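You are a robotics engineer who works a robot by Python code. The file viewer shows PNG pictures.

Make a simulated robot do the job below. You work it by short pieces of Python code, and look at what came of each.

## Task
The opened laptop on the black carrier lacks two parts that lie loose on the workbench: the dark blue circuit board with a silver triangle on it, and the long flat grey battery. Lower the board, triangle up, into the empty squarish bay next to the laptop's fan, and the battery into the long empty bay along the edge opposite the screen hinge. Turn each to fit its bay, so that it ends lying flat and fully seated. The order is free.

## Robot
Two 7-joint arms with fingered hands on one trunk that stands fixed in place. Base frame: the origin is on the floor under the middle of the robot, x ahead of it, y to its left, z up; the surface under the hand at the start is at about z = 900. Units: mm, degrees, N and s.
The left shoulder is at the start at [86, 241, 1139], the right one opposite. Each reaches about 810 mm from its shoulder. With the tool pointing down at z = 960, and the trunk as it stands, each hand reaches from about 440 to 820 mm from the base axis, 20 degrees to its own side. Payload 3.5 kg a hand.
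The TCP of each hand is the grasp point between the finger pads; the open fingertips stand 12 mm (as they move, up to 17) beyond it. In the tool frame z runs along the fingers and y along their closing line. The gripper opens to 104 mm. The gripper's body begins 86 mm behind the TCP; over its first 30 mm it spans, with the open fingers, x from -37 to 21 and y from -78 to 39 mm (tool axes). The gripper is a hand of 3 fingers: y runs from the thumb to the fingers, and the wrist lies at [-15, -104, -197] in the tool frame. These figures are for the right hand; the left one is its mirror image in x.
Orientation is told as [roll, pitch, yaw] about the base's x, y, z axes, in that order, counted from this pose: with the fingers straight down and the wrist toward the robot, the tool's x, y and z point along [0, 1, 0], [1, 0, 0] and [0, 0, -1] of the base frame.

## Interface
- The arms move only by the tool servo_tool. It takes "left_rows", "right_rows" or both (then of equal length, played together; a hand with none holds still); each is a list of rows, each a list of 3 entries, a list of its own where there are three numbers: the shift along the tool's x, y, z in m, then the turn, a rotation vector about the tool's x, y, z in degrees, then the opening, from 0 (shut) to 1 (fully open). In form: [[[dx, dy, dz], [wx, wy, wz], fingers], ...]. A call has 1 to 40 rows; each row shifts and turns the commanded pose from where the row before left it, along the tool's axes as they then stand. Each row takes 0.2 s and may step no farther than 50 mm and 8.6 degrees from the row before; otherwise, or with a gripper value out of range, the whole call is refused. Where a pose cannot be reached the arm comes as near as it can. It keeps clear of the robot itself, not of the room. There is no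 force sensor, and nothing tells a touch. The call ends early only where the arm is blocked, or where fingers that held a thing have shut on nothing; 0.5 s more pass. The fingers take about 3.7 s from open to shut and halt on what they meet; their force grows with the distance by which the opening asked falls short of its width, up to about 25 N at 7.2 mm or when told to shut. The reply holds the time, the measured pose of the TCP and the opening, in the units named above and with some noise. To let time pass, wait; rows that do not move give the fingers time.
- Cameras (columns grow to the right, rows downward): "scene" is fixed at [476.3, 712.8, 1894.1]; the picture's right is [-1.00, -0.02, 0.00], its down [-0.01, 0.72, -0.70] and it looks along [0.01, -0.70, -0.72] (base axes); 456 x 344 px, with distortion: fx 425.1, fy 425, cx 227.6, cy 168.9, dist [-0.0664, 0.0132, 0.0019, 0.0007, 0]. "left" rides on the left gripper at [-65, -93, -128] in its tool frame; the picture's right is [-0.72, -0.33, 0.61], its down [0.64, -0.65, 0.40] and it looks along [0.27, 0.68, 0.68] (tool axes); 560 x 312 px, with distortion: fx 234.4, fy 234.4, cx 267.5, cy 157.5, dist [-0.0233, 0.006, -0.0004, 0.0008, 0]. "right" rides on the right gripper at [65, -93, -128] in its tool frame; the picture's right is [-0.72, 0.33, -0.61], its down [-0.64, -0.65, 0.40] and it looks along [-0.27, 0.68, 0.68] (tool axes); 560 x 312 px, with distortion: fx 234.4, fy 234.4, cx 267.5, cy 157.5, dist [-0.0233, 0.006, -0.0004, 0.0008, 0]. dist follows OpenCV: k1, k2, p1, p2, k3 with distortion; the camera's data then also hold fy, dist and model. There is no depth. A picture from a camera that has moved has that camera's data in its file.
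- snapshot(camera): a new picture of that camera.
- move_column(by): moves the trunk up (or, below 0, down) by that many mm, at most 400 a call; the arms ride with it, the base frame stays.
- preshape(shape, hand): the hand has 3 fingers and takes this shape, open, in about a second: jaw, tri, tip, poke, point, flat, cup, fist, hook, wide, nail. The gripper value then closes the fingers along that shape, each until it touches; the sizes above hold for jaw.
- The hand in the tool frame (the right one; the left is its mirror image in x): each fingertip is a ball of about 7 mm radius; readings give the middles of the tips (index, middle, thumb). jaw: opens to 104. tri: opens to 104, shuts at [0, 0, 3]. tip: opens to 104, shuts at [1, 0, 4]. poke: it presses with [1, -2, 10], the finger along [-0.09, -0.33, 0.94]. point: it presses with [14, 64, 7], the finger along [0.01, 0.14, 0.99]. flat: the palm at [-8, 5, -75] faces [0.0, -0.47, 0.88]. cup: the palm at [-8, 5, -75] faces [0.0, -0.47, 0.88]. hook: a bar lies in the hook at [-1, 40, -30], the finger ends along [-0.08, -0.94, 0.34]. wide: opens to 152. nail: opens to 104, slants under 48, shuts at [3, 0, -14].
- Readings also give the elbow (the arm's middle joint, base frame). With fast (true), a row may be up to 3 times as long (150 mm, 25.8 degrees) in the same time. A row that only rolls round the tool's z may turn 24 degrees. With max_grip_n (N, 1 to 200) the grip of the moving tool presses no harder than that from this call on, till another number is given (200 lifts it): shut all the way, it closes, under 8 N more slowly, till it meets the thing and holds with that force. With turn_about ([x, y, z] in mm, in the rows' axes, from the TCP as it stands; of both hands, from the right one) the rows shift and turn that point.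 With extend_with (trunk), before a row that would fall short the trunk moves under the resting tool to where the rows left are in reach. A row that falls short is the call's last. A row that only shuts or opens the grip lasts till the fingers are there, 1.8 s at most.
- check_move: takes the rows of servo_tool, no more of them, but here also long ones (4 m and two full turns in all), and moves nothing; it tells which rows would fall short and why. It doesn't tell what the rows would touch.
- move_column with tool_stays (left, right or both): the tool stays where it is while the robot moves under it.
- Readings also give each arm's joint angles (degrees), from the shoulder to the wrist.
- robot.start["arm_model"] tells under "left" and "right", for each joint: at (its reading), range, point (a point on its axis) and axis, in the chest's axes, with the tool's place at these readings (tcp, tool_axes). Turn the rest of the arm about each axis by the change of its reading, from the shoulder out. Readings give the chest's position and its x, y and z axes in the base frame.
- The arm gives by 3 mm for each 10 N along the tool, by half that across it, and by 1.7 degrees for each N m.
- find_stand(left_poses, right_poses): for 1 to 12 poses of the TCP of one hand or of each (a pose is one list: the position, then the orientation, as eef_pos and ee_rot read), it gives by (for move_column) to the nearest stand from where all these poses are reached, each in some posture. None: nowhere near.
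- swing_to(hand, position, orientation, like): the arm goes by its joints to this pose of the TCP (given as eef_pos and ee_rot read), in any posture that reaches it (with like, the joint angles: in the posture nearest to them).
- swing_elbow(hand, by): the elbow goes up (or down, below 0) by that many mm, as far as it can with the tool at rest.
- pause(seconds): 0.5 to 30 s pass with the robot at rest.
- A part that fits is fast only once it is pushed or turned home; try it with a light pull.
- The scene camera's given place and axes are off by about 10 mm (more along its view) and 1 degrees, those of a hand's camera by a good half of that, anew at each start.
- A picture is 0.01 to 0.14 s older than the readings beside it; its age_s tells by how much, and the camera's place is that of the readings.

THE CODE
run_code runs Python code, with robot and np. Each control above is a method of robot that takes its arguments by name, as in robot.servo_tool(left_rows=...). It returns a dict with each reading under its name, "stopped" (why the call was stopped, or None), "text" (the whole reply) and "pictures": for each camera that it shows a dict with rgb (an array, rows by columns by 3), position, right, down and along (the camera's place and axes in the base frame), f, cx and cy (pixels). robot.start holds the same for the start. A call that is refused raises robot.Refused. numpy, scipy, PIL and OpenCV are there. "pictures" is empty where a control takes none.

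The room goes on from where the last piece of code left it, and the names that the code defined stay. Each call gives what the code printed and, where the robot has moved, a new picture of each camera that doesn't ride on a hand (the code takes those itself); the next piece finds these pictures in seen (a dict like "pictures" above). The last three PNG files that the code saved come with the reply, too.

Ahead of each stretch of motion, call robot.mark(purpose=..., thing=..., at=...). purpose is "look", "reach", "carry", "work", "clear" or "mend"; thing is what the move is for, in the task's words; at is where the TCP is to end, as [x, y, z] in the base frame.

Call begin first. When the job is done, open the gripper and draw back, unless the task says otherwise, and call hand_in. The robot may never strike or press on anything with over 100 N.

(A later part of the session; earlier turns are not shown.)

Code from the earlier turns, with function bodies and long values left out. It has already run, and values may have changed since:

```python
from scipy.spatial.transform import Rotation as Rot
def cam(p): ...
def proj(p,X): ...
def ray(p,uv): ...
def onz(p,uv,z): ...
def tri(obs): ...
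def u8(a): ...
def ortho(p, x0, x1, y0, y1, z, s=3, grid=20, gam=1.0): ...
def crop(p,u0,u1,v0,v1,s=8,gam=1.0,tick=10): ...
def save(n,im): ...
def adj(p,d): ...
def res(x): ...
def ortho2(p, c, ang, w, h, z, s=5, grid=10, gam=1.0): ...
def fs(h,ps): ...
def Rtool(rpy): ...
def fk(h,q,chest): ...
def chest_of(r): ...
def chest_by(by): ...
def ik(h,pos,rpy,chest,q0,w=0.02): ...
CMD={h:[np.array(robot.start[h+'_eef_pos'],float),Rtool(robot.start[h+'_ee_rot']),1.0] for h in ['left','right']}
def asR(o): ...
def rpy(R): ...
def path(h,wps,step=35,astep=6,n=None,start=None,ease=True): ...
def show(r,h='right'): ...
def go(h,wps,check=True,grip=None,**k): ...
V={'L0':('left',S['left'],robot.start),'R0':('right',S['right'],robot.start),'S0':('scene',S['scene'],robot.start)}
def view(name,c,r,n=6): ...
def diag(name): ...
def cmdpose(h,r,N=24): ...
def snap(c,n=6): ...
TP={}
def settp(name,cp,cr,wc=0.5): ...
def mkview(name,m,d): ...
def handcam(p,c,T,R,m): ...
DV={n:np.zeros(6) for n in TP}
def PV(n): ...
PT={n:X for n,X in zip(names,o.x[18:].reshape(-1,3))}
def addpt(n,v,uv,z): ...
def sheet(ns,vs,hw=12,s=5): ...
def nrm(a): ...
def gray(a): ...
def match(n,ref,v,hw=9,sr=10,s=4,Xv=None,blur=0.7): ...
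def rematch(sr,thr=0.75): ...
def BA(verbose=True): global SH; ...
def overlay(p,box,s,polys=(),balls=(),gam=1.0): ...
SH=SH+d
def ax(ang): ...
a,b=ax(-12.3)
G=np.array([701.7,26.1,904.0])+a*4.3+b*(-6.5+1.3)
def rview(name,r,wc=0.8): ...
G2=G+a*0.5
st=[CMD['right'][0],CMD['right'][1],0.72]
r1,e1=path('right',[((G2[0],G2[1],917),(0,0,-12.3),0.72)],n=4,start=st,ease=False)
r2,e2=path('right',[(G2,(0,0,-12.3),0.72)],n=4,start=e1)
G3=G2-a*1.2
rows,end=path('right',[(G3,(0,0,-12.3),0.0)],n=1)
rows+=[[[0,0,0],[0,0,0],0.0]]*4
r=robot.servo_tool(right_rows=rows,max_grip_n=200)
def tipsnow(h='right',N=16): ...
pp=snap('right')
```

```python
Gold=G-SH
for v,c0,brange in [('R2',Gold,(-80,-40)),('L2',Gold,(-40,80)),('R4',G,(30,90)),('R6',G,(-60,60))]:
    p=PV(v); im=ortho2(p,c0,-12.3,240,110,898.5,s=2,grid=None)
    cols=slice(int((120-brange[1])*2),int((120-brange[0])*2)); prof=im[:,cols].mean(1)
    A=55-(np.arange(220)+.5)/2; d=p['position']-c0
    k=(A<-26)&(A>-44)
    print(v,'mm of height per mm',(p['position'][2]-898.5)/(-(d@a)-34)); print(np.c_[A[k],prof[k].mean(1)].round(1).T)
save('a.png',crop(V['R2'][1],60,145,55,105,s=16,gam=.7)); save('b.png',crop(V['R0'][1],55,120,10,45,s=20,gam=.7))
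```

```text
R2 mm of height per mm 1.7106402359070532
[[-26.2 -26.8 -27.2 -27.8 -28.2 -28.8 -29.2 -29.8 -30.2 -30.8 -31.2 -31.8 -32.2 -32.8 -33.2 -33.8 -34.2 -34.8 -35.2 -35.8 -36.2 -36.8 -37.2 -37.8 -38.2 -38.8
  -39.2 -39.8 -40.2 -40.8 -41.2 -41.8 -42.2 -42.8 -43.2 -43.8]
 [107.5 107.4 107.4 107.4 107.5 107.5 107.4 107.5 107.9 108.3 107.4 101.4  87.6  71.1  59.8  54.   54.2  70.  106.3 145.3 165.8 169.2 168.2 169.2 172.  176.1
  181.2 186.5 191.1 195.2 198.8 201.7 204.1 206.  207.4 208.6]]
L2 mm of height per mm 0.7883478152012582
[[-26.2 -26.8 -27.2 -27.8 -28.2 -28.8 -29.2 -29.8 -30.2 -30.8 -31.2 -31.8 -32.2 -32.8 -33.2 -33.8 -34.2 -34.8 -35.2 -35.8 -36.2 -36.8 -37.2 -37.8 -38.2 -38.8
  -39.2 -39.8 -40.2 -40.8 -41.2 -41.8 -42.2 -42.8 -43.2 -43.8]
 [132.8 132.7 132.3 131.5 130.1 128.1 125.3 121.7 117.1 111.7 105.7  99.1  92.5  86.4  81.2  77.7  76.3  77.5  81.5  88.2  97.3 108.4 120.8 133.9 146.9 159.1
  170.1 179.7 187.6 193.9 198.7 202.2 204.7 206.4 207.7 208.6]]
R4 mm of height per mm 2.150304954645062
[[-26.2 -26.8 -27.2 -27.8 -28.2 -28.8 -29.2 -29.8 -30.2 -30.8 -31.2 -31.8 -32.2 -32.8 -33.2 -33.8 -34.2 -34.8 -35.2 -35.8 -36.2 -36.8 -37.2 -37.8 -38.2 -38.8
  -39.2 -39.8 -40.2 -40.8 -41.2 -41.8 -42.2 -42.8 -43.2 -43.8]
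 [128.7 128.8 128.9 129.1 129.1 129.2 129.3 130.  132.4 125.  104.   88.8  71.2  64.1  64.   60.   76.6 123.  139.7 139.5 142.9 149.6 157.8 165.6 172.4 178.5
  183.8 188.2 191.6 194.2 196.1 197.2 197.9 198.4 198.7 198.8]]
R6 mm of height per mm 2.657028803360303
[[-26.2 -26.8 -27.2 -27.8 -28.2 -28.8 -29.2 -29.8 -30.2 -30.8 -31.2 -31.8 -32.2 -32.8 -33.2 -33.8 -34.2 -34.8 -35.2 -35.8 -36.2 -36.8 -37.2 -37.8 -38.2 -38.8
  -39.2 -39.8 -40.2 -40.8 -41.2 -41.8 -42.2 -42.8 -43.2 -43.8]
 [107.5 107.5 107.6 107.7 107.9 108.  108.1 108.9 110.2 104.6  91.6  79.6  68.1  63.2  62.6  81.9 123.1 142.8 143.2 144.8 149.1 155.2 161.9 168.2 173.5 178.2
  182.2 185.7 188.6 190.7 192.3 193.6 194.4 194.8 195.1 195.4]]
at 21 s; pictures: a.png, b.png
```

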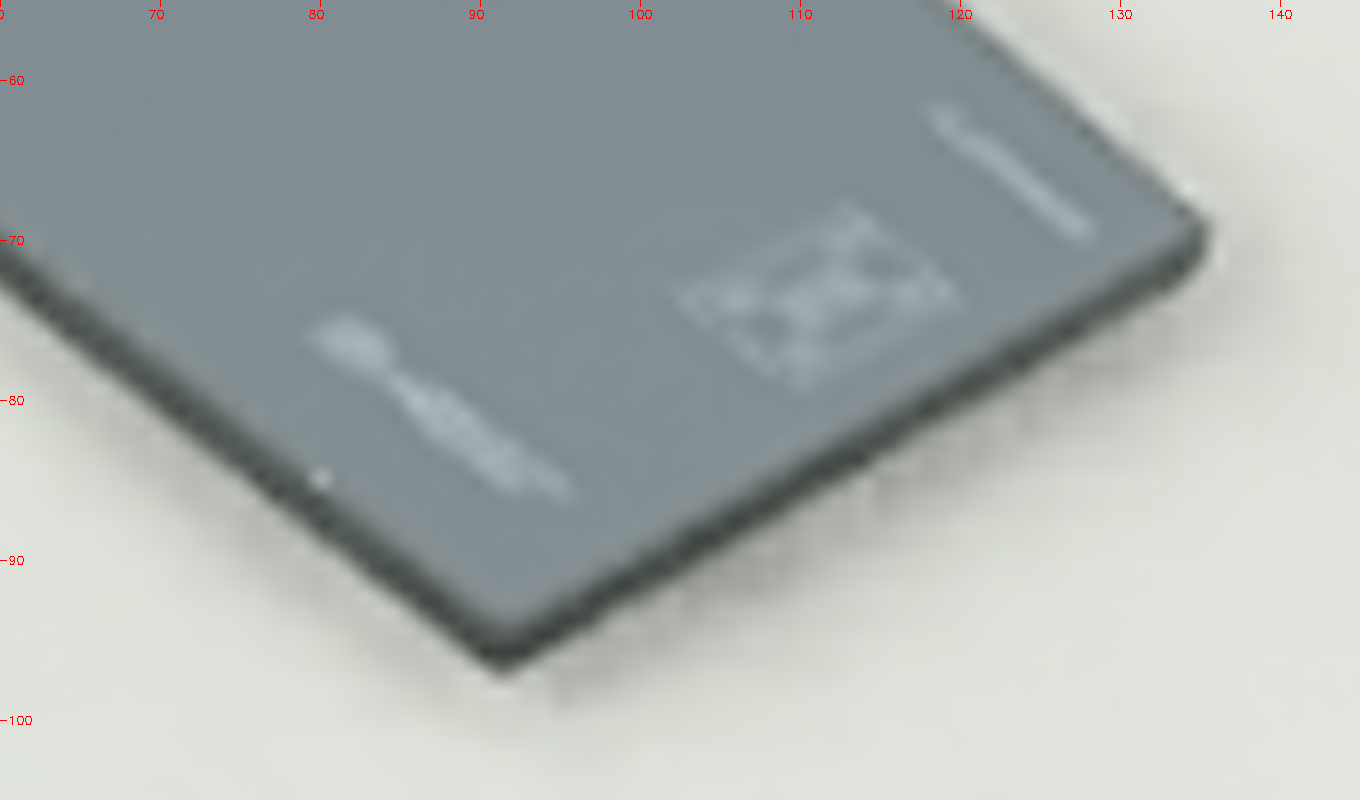

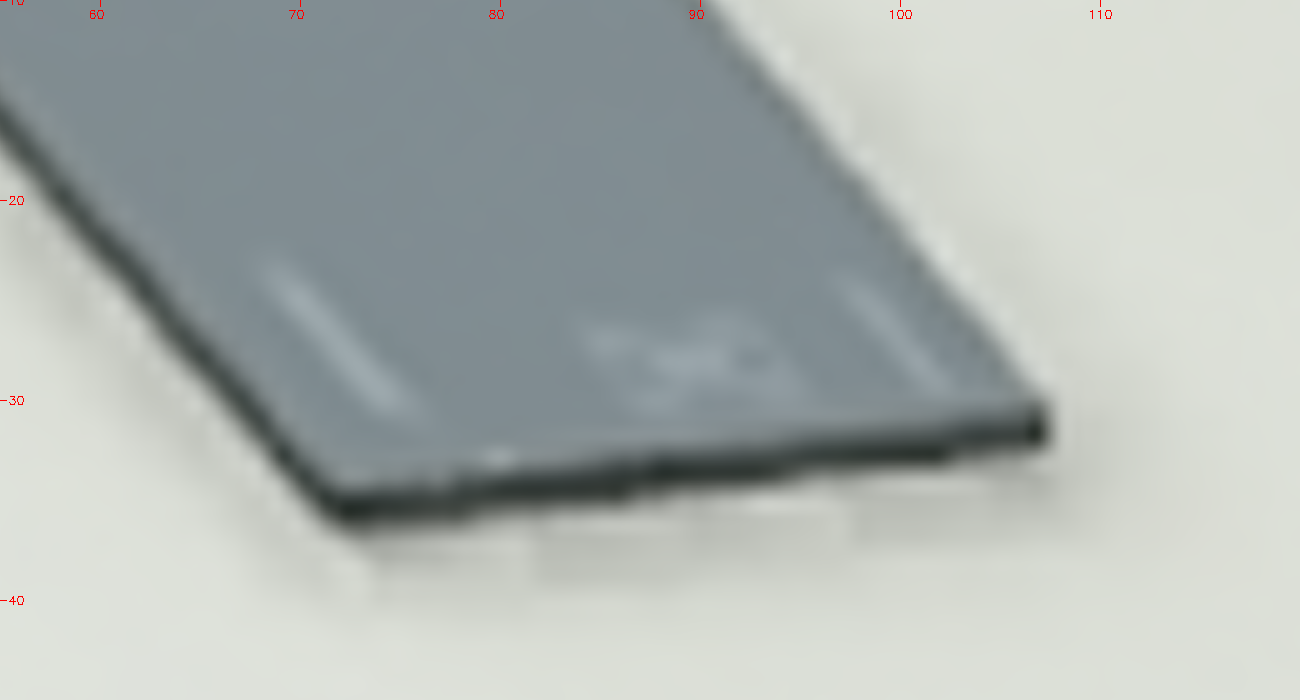

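```python
for v in ['L7','L8']: TP[v]=TP['L2']; DV[v]=DV['L2']
for v in ['L3','L4','L5']: DV[v]=DV['L2']
settp('R7',[706.3,19,902.8],[0,-0.3,-12.3],wc=0.5)
for rv,lv,a1,b1 in [('R3','L3',(227,283.7),(330.3,44.8)),('R4','L4',(227,283.7),(339,39.8)),('R7','L7',(228.3,279.7),(339,36.3))]:
    X,e=tri([(PV(rv),a1),(PV(lv),b1)]); T,R=TP[rv]; print(rv,R.T@(X-T),np.round(e,2),V[rv][2]['right_fingertips'][2])
save('a.png',np.hstack([crop(V[v][1],205,255,235,312,s=7,gam=.8) for v in ['R0','R3','R7','R5']]))
save('b.png',np.vstack([np.hstack([crop(V[v][1],255,315,135,195,s=7,gam=.8) for v in ['R1','R3','R5']]),np.hstack([crop(V['R6'][1],240,300,170,230,s=7,gam=.8),crop(V['L0'][1],215,275,110,170,s=7,gam=.8),crop(V['L0'][1],280,340,250,310,s=7,gam=.8)])]))
save('c.png',np.vstack([np.hstack([crop(V['S2'][1],185,245,115,160,s=12),crop(V['S2'][1],205,285,255,315,s=9)]),np.hstack([crop(V['S3'][1],128,188,197,242,s=12),crop(V['S0'][1],225,285,38,83,s=12)])]))
```

```text
R3 [  0.65 -55.95   1.41] [0.67 0.67] [-0.7, -47.6, 3.0]
R4 [  0.64 -56.19   1.29] [0.8 0.8] [-0.7, -47.6, 3.0]
R7 [  1.27 -54.27   0.31] [0.83 0.83] [-0.3, -46.2, 2.6]
at 21 s; pictures: a.png, b.png, c.png
```

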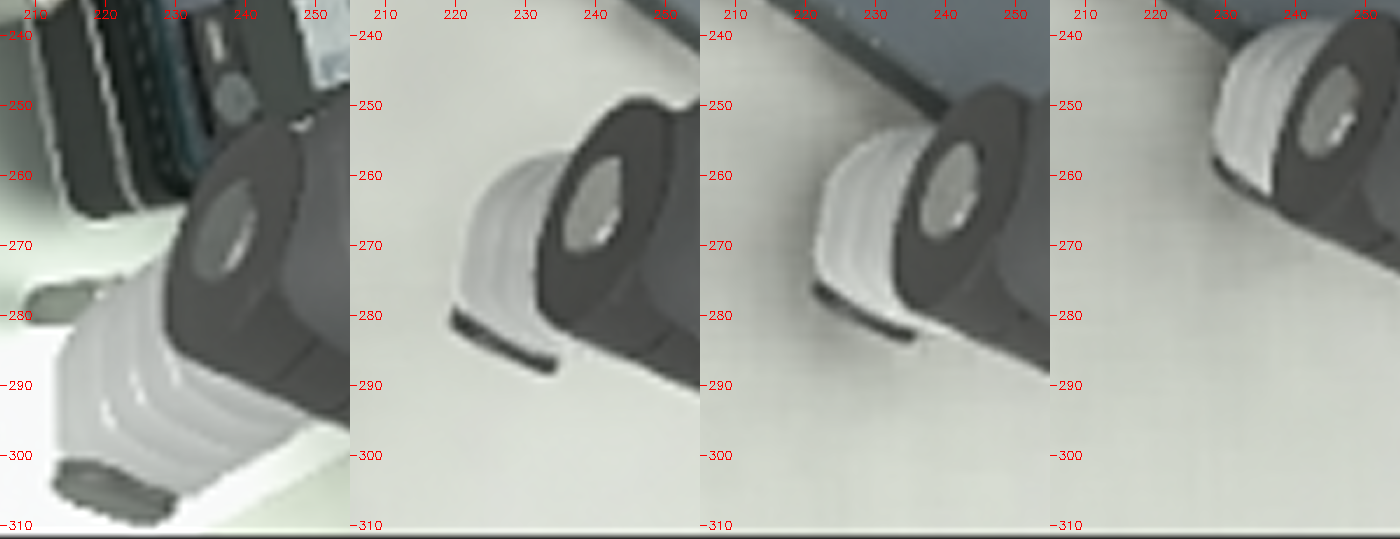

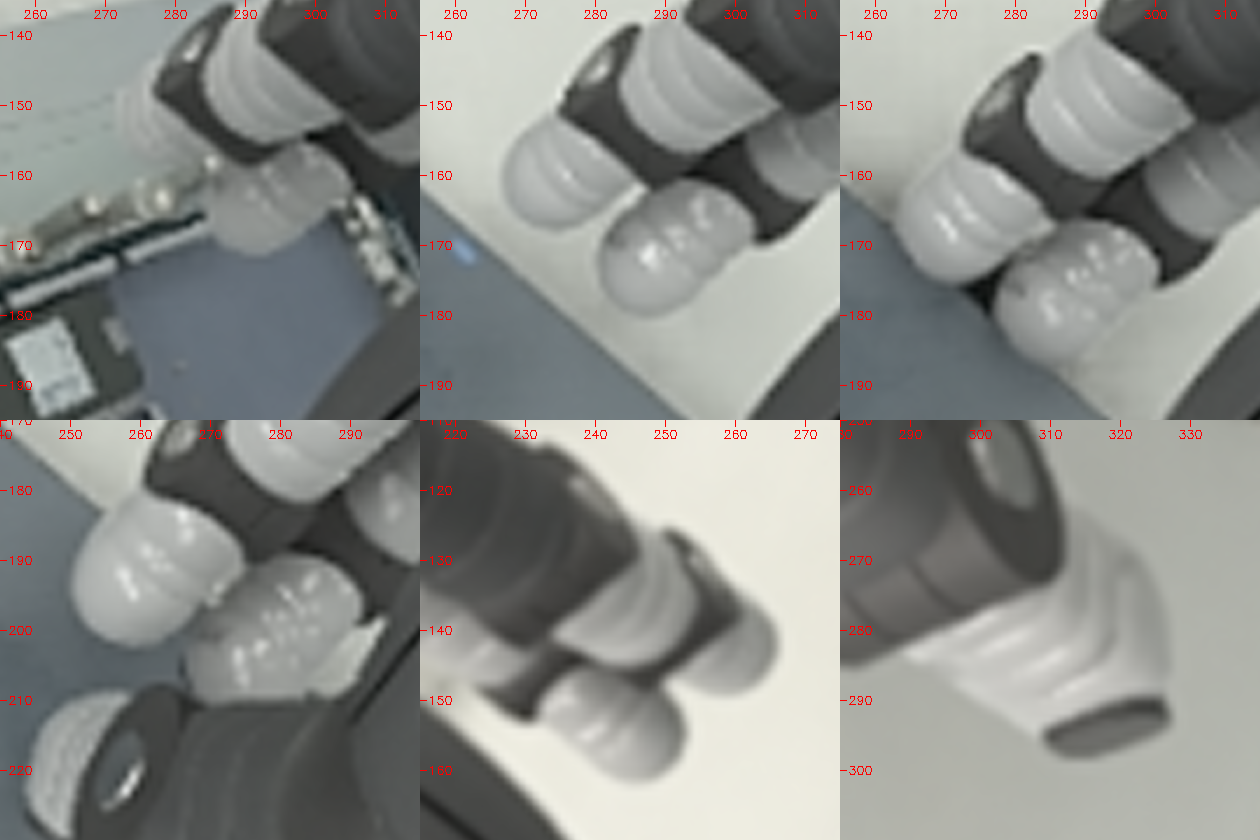

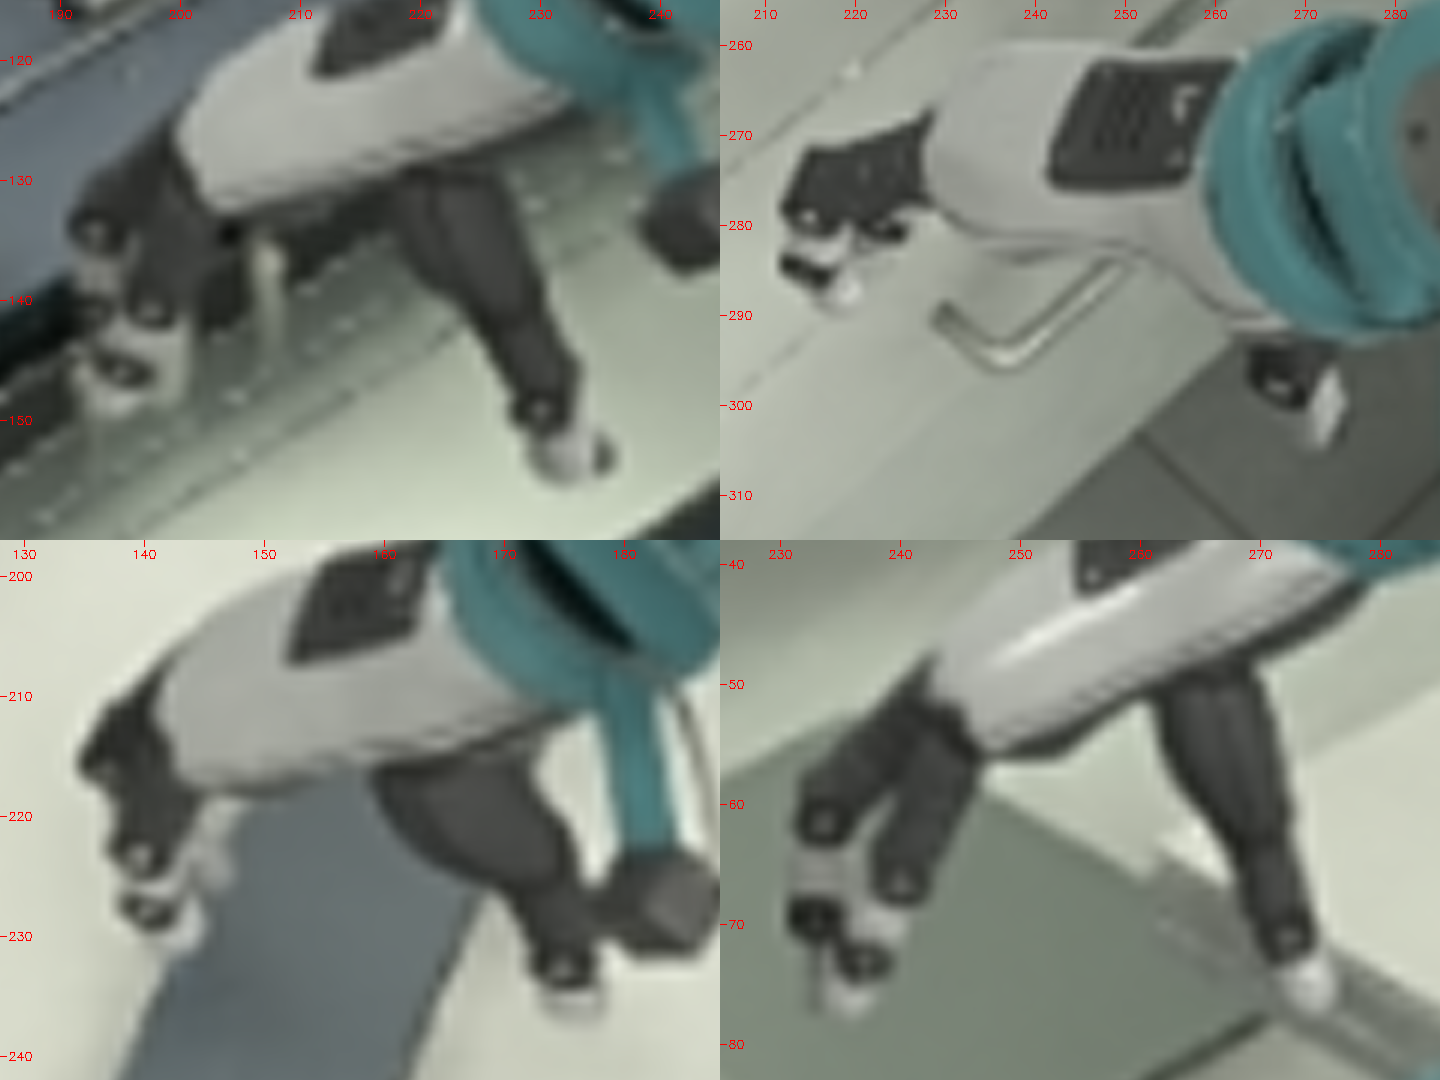

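```python
G4=G-b*3; G4[2]=913
robot.mark(purpose='mend',thing='battery',at=G4.round(1).tolist())
CMD['right'][2]=0.55
r=go('right',[(G3+[0,0,7],(0,0,-12.3),0.6),(G4,(0,0,-12.3),0.7)],n=2,ease=False)
r=robot.preshape(shape='nail',hand='right'); show(r)
rview('R9',r)
save('c.png',np.vstack([ortho2(PV(v),G,-12.3,240,110,898.5,s=5) for v in ['R5','R9']]))
save('b.png',crop(V['R9'][1],0,560,0,312,s=2.6,tick=50))
```

```text
stopped None t 22.0 right [703.8, 17.1, 912.5] [0.0, -0.2, -12.2] w 75.1 tips [[6.1, 44.5, 3.4], [-10.8, 44.7, 3.4], [-0.7, -45.6, 3.2]] 
  q [120.1, -3.1, -86.5, 54.8, 62.3, -85.7, 69.7] elbow [430.5, -195.2, 1065.1] chest [118.8, 0.3, 1013.2]
stopped None t 22.9 right [703.9, 17.0, 912.5] [0.0, -0.2, -12.2] w 91.2 tips [[-0.7, 59.1, 1.5], [-9.7, -3.2, -44.1], [0.0, -59.1, 1.6]] 
  q [120.1, -3.1, -86.5, 54.8, 62.3, -85.7, 69.7] elbow [430.5, -195.2, 1065.1] chest [118.7, 0.3, 1013.3]
R9 cmd [704.15  17.17 913.  ] fk [703.94  17.34 912.14] [ -0.03  -0.08 -12.28]
at 25 s; pictures: scene, c.png, b.png
```

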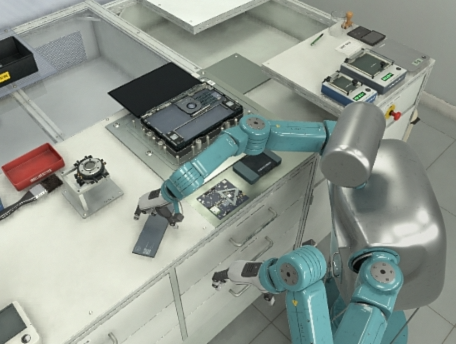

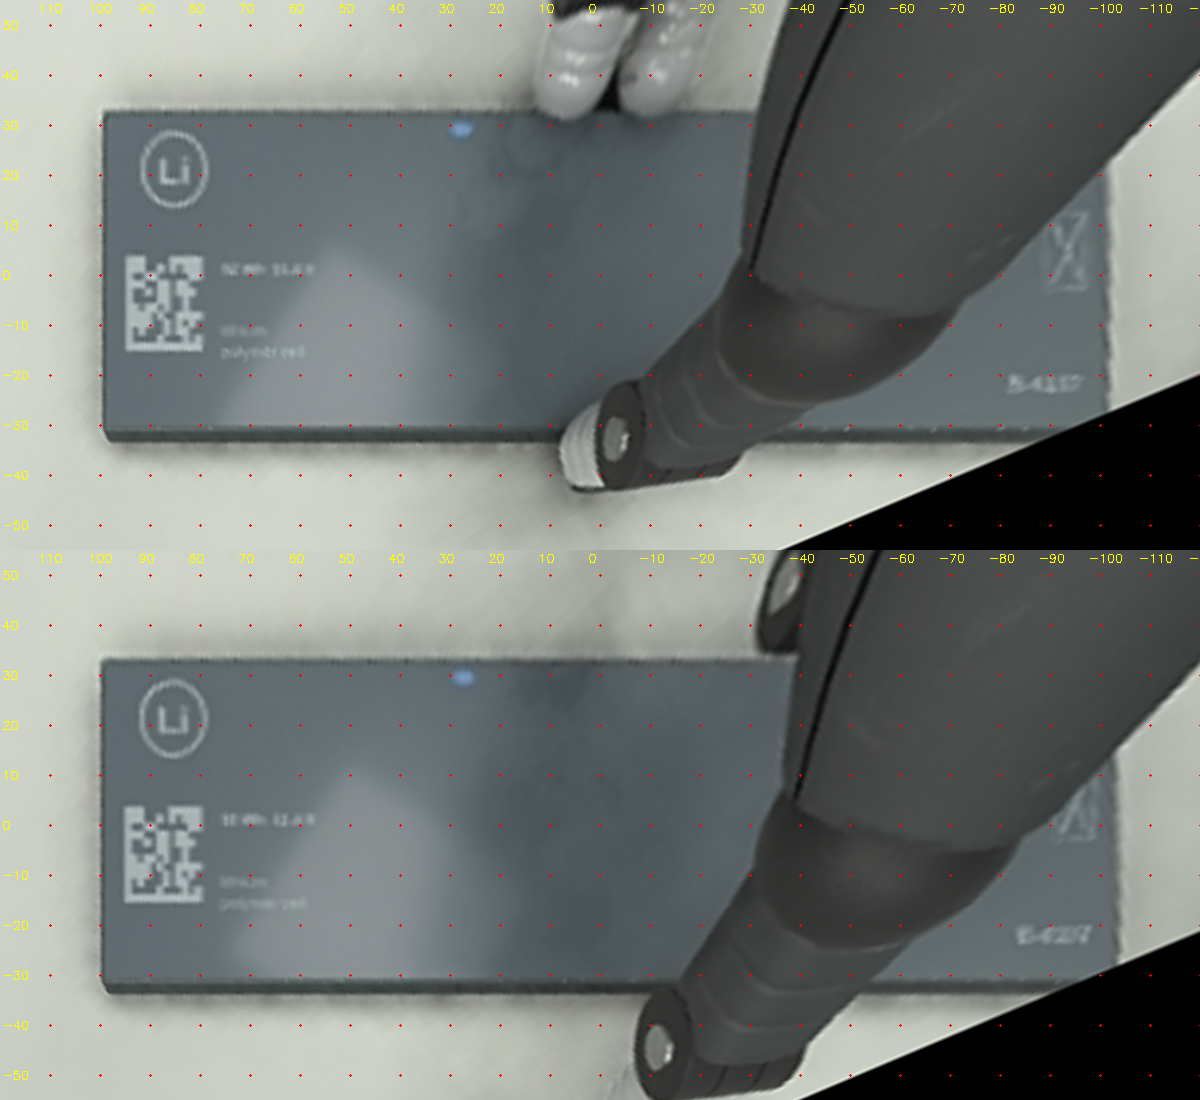

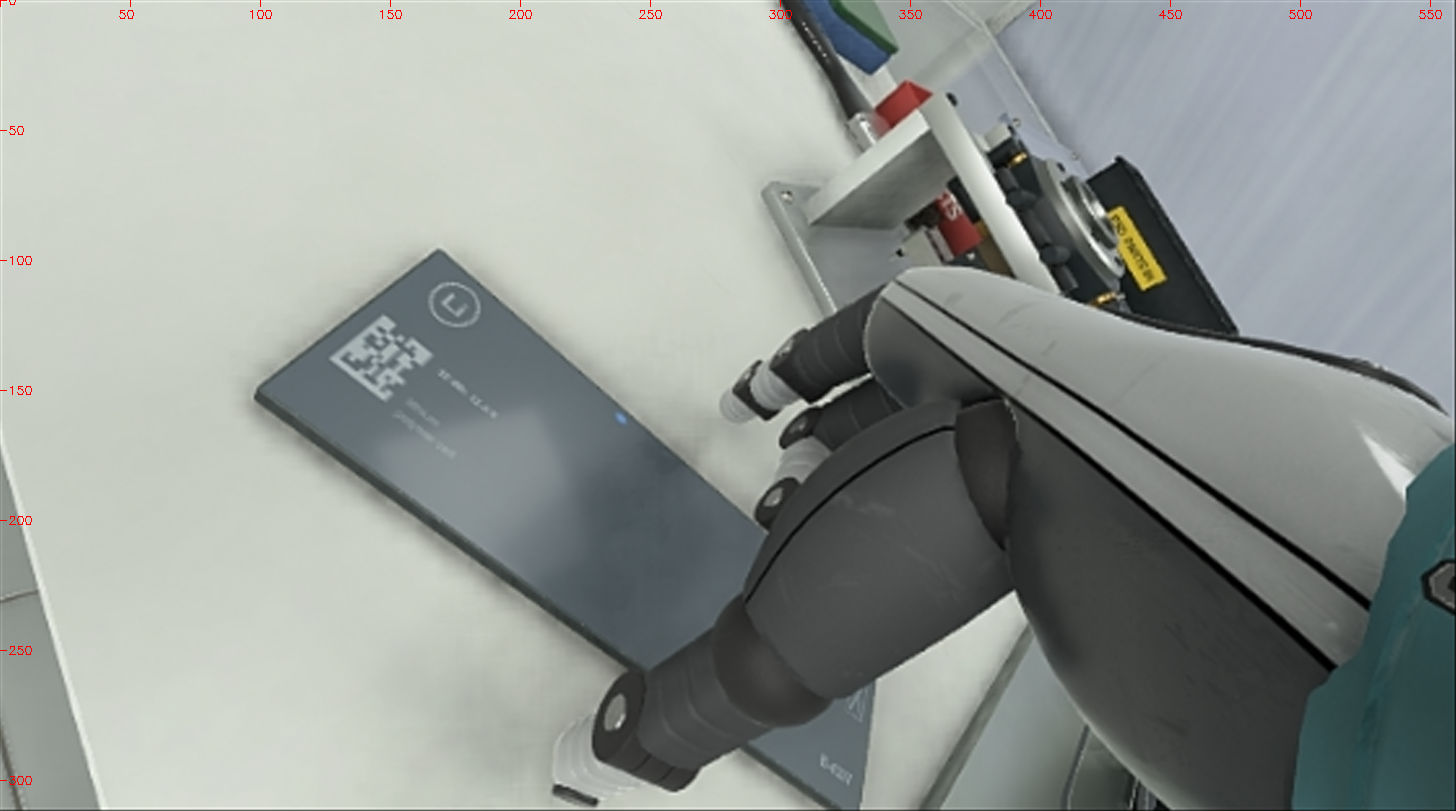

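```python
G5=G4.copy(); G5[2]=909
r=go('right',[(G5,(0,0,-12.3),0.69)],n=4,start=[CMD['right'][0],CMD['right'][1],0.69])
rview('R10',r); view('L10','left',r); view('S10','scene',r); print(tipsnow())
save('a.png',np.hstack([crop(V[v][1],285,350,0,60,s=11) for v in ['L7','L10']]))
save('b.png',np.hstack([crop(V[v][1],215,325,120,290,s=7) for v in ['R7','R10']]))
save('c.png',np.hstack([crop(V[v][1],125,185,195,240,s=12) for v in ['S4','S10']]))
```

```text
stopped None t 28.2 right [704.3, 16.6, 909.5] [0.0, -0.2, -12.2] w 71.8 tips [[-0.2, 43.1, 4.1], [-9.1, -3.9, -47.8], [0.8, -44.4, 3.3]] 
  q [119.8, -3.0, -86.6, 55.1, 62.1, -85.6, 69.9] elbow [431.2, -194.4, 1061.6] chest [118.7, 0.3, 1013.3]
R10 cmd [704.15  17.17 909.  ] fk [703.75  17.34 909.19] [ -0.09  -0.06 -12.23]
[[ -0.11  43.68   4.18]
 [ -9.17  -3.47 -46.82]
 [ -0.26 -43.28   3.18]]
at 28 s; pictures: scene, a.png, b.png, c.png
```

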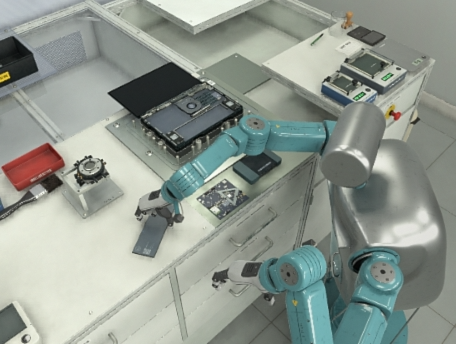

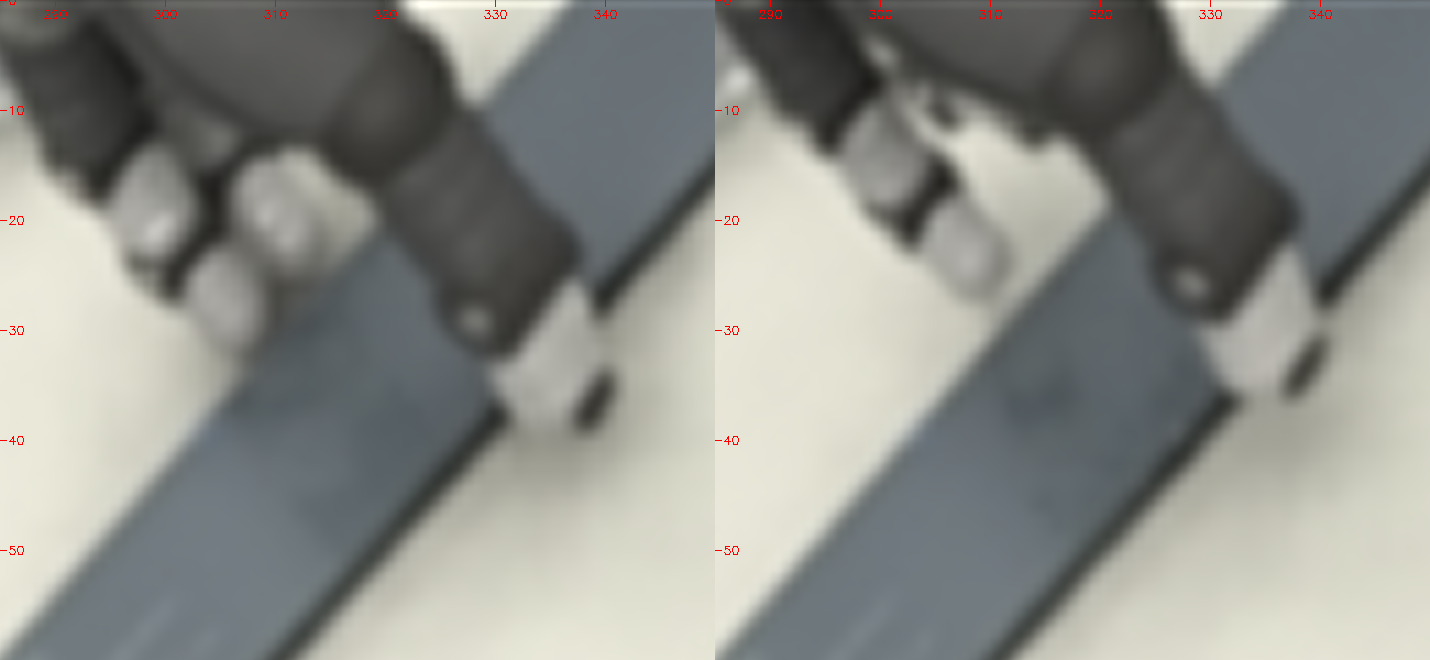

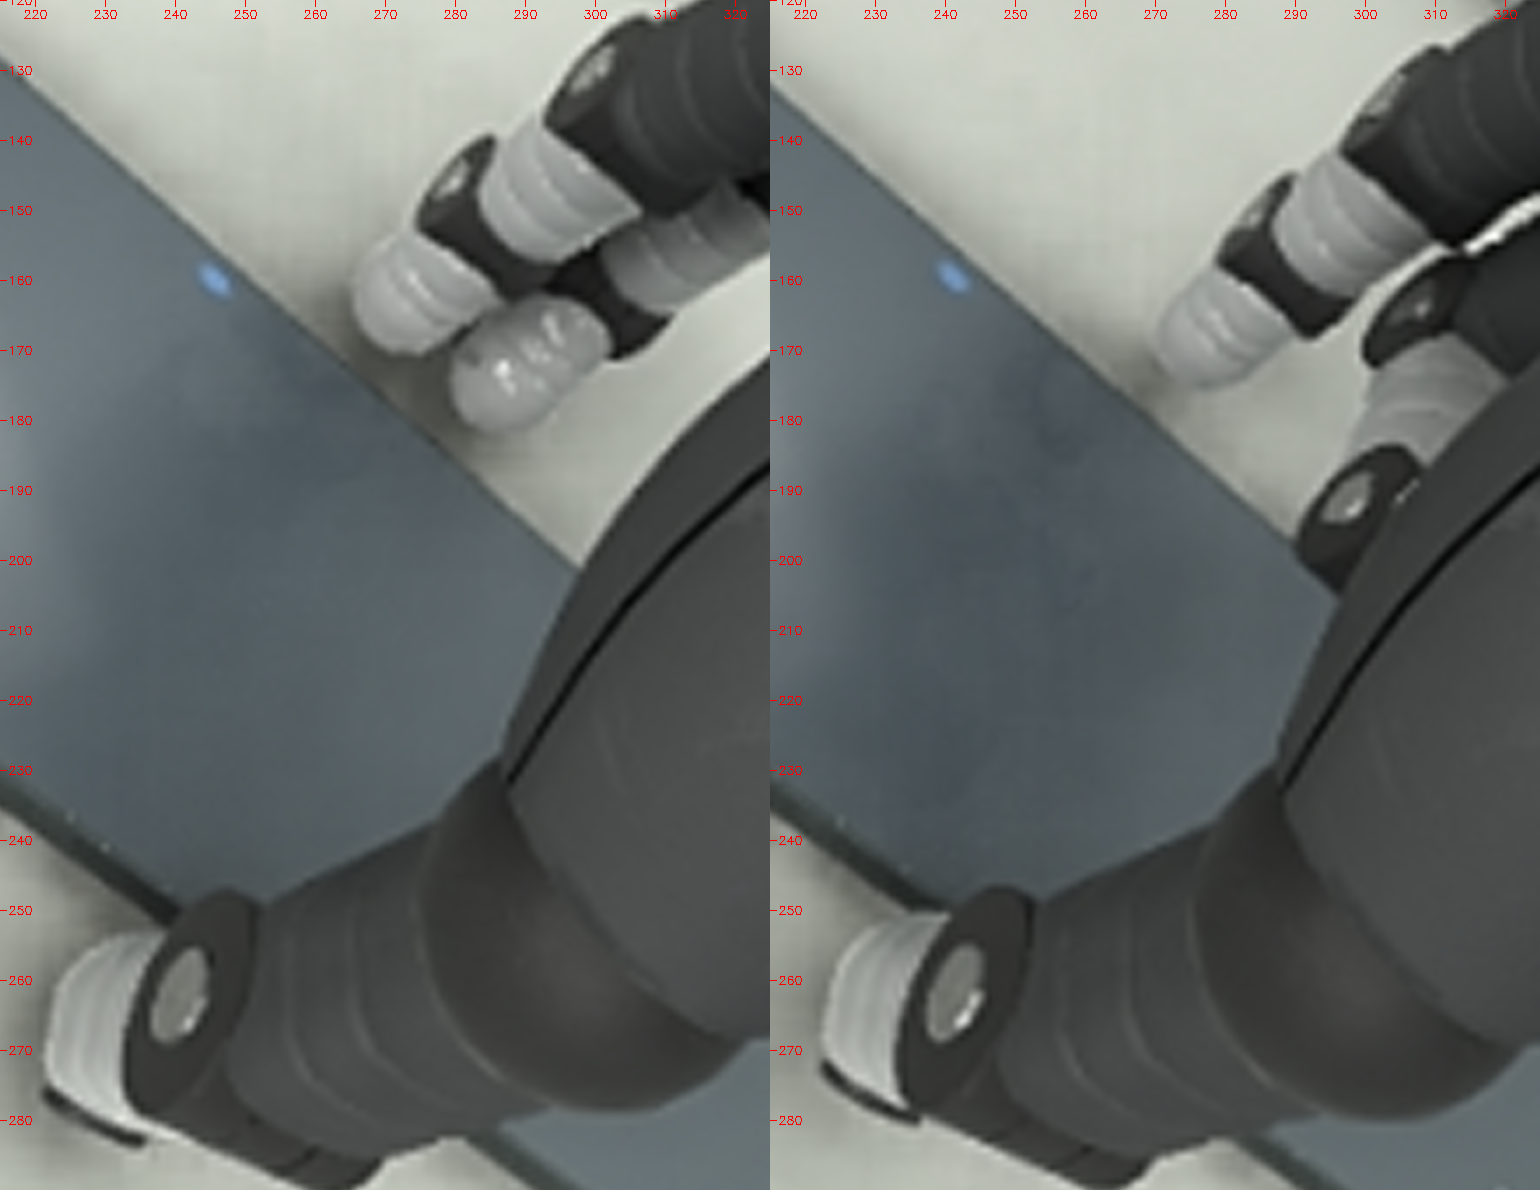

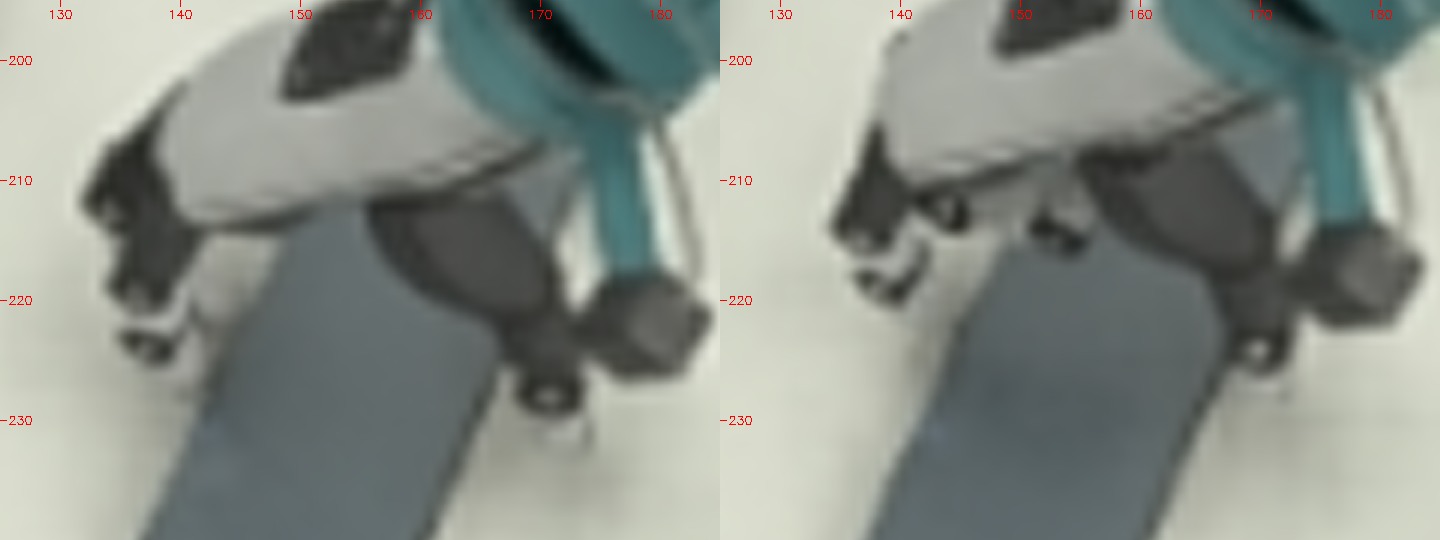

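```python
ims=[]
for v in ['R3','L0','L2','S2']:
    ims.append(ortho2(PV(v),(600,67),-45,300,70,893,s=4.5,gam=2.2))
save('a.png',np.vstack(ims))
ae,be=ax(-45)
for v in ['R3','L0','L1','L2','S2','R1']:
    p=PV(v); print(v,(p['position']-[600,67,0])@ae,p['position'][2]-893)
print([ (n,((PT[n]-[600,67,0])@ae).round(1),((PT[n]-[600,67,0])@be).round(1)) for n in ['bA','bD']])
save('b.png',crop(V['L7'][1],300,450,0,120,s=9,gam=2))
```

```text
R3 -48.786170580095614 167.58437449547387
L0 -106.31368745921854 429.03047141100205
L1 -323.7090571659647 408.4626672250388
L2 -323.9652527711654 278.93599146669067
S2 -553.0638853373989 1009.5649677895913
R1 25.098926422166787 377.8617124624943
[('bA', np.float64(106.9), np.float64(-110.9)), ('bD', np.float64(-1.8), np.float64(-110.7))]
at 28 s; pictures: a.png, b.png
```

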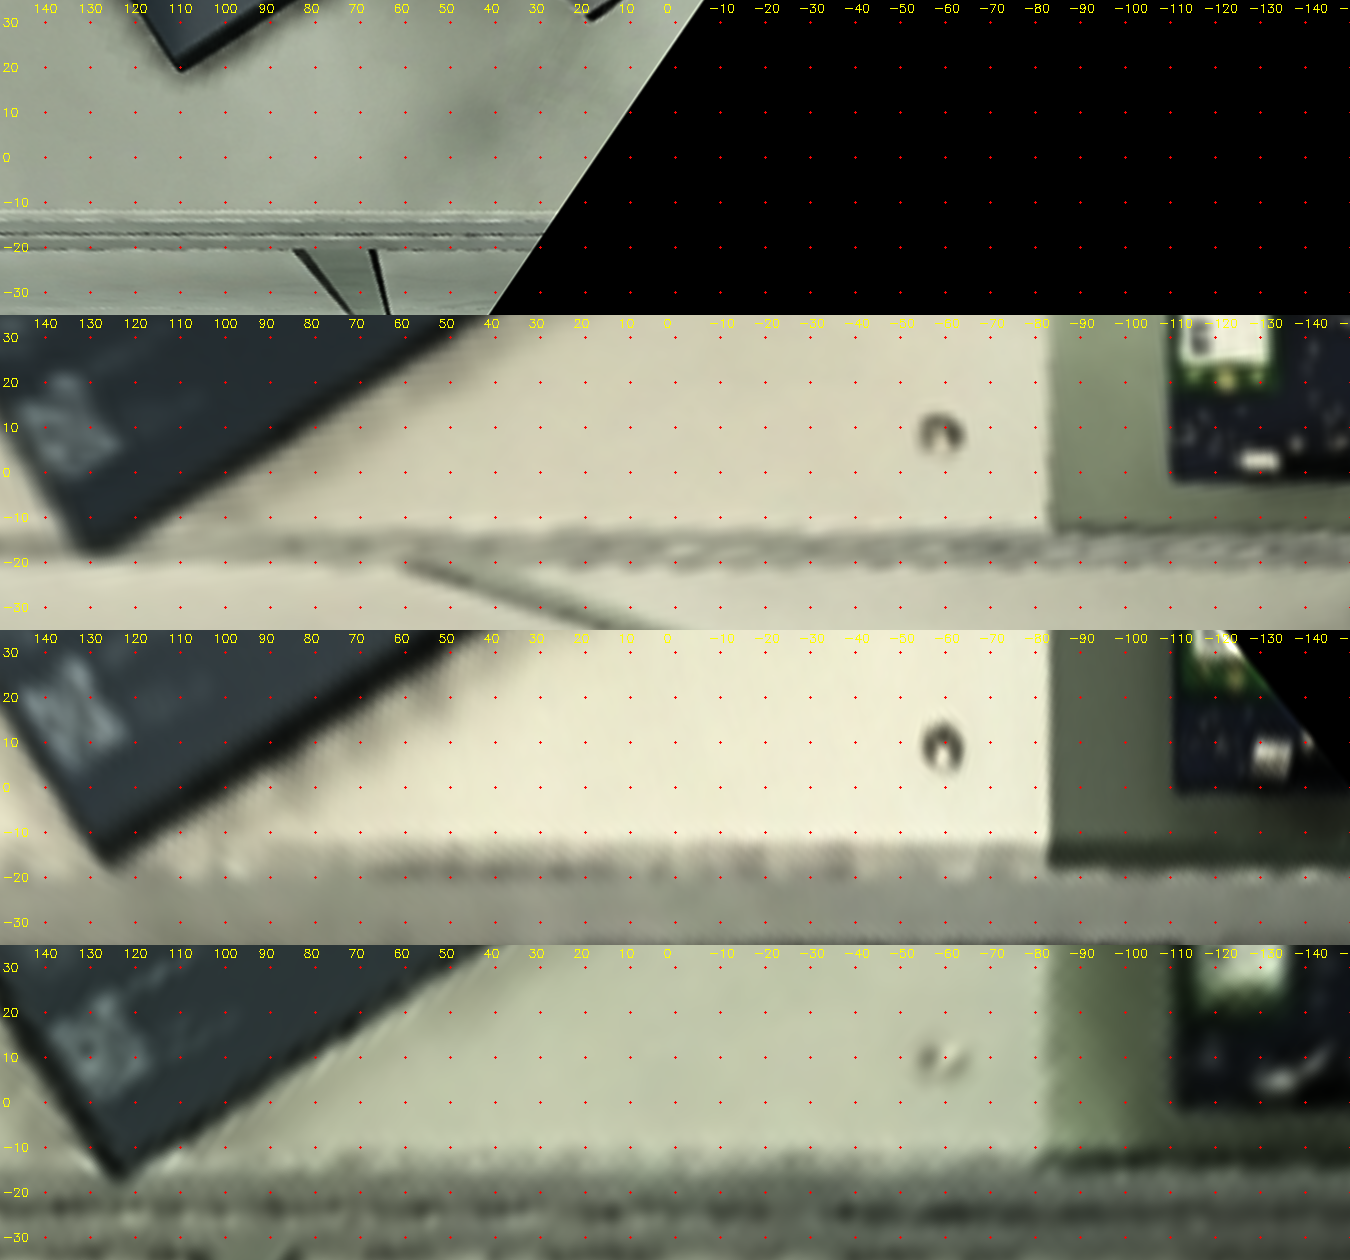

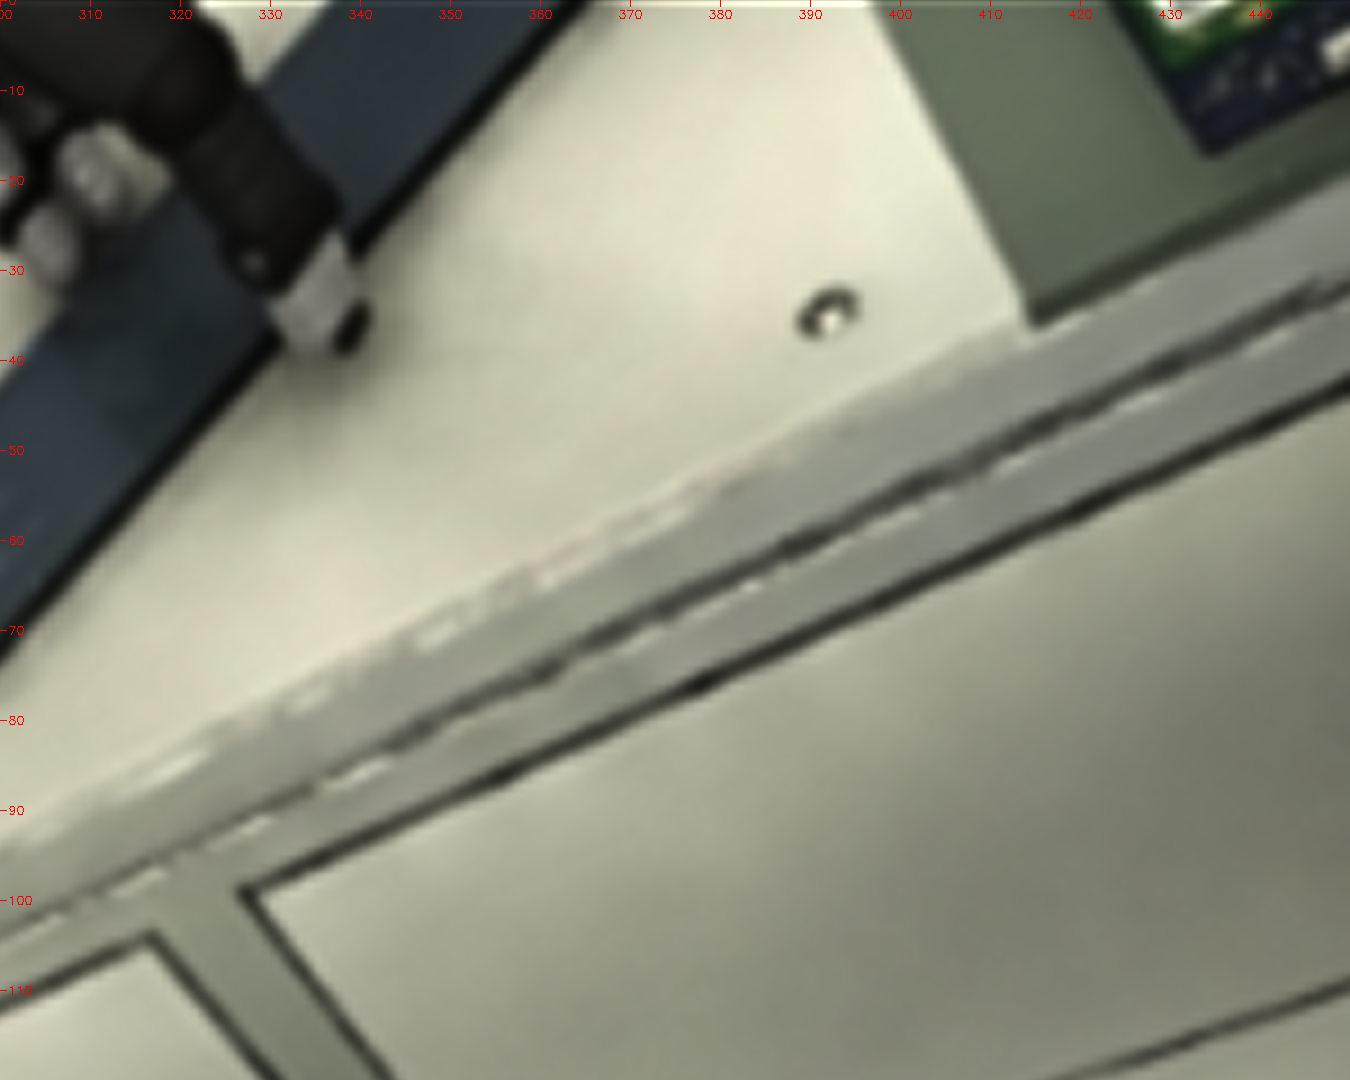

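```python
BC=G+a*0.8-b*1.3   # battery middle
EC=ae*387+be*479; print(BC,EC)
H0=BC+b*1.5-a*0.5; H0[2]=904.0
H1=EC+b*1.5-a*0.5; H1[2]=904.0
def Rp(yaw,pitch,roll=0): return Rot.from_euler('z',yaw,degrees=True).as_matrix()@Rtool([roll,pitch,0])
rr,_=path('right',[(H0,(0,0,-12.3),.6),(H1,(0,0,-12.3),.6),(H1-[0,0,4],Rp(-12.3,-4),.6),(H1+[0,0,30],Rp(-12.3,-4),.6)])
t=robot.check_move(right_rows=rr)['text']; print(t)
if 'every row' in t:
    robot.mark(purpose='mend',thing='battery',at=H0.round(1).tolist())
    r=go('right',[((H0[0],H0[1],916),(0,0,-12.3),0.69)],n=1)
    r=robot.preshape(shape='jaw',hand='right'); show(r)
    r1,e1=path('right',[(H0,(0,0,-12.3),0.72)],n=4,start=[CMD['right'][0],CMD['right'][1],0.72])
    r=robot.servo_tool(right_rows=r1+[[[0,0,0],[0,0,0],0.585]]); e1[2]=0.585; CMD['right']=e1; show(r)
    rview('R11',r)
    save('c.png',np.vstack([ortho2(PV(v),G,-12.3,240,110,898.5,s=5) for v in ['R5','R11']]))
    save('b.png',np.hstack([crop(V[v][1],215,325,120,290,s=7) for v in ['R5','R11']]))
```

```text
[705.3   18.66 904.  ] [612.35  65.05   0.  ]
every row is in reach
right fingertips at the last pose, as now bent (base frame): [[655.0, 57.0, 933.0], [604.0, 59.0, 980.0], [570.0, 75.0, 928.0]]
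stopped None t 28.9 right [706.1, 19.7, 916.4] [0.0, -0.2, -12.3] w 71.8 tips [[-0.2, 43.1, 4.1], [-9.1, -3.9, -47.8], [0.8, -44.4, 3.3]] 
  q [120.5, -4.4, -86.1, 52.5, 62.4, -85.7, 68.6] elbow [433.2, -189.5, 1066.7] chest [118.8, 0.2, 1013.3]
stopped None t 29.8 right [705.9, 20.2, 914.9] [0.0, -0.1, -12.2] w 100.0 tips [[6.0, 58.4, 3.1], [-12.2, 53.4, 5.1], [-0.3, -59.1, 2.0]] 
  q [120.4, -4.3, -86.1, 52.8, 62.4, -85.7, 68.7] elbow [432.8, -188.9, 1066.5] chest [118.7, 0.3, 1013.3]
stopped None t 32.2 right [706.2, 19.3, 907.3] [0.1, -0.3, -12.3] w 48.9 tips [[6.2, 31.2, 3.8], [-11.0, 33.8, 2.5], [-0.3, -30.3, 3.3]] 
  q [119.5, -3.8, -86.3, 54.0, 61.5, -85.3, 69.6] elbow [433.2, -195.5, 1060.4] chest [118.3, 0.3, 1013.4]
R11 cmd [705.13  20.23 904.  ] fk [705.01  20.9  908.71] [  0.02  -0.31 -12.15]
at 32 s; pictures: scene, c.png, b.png
```

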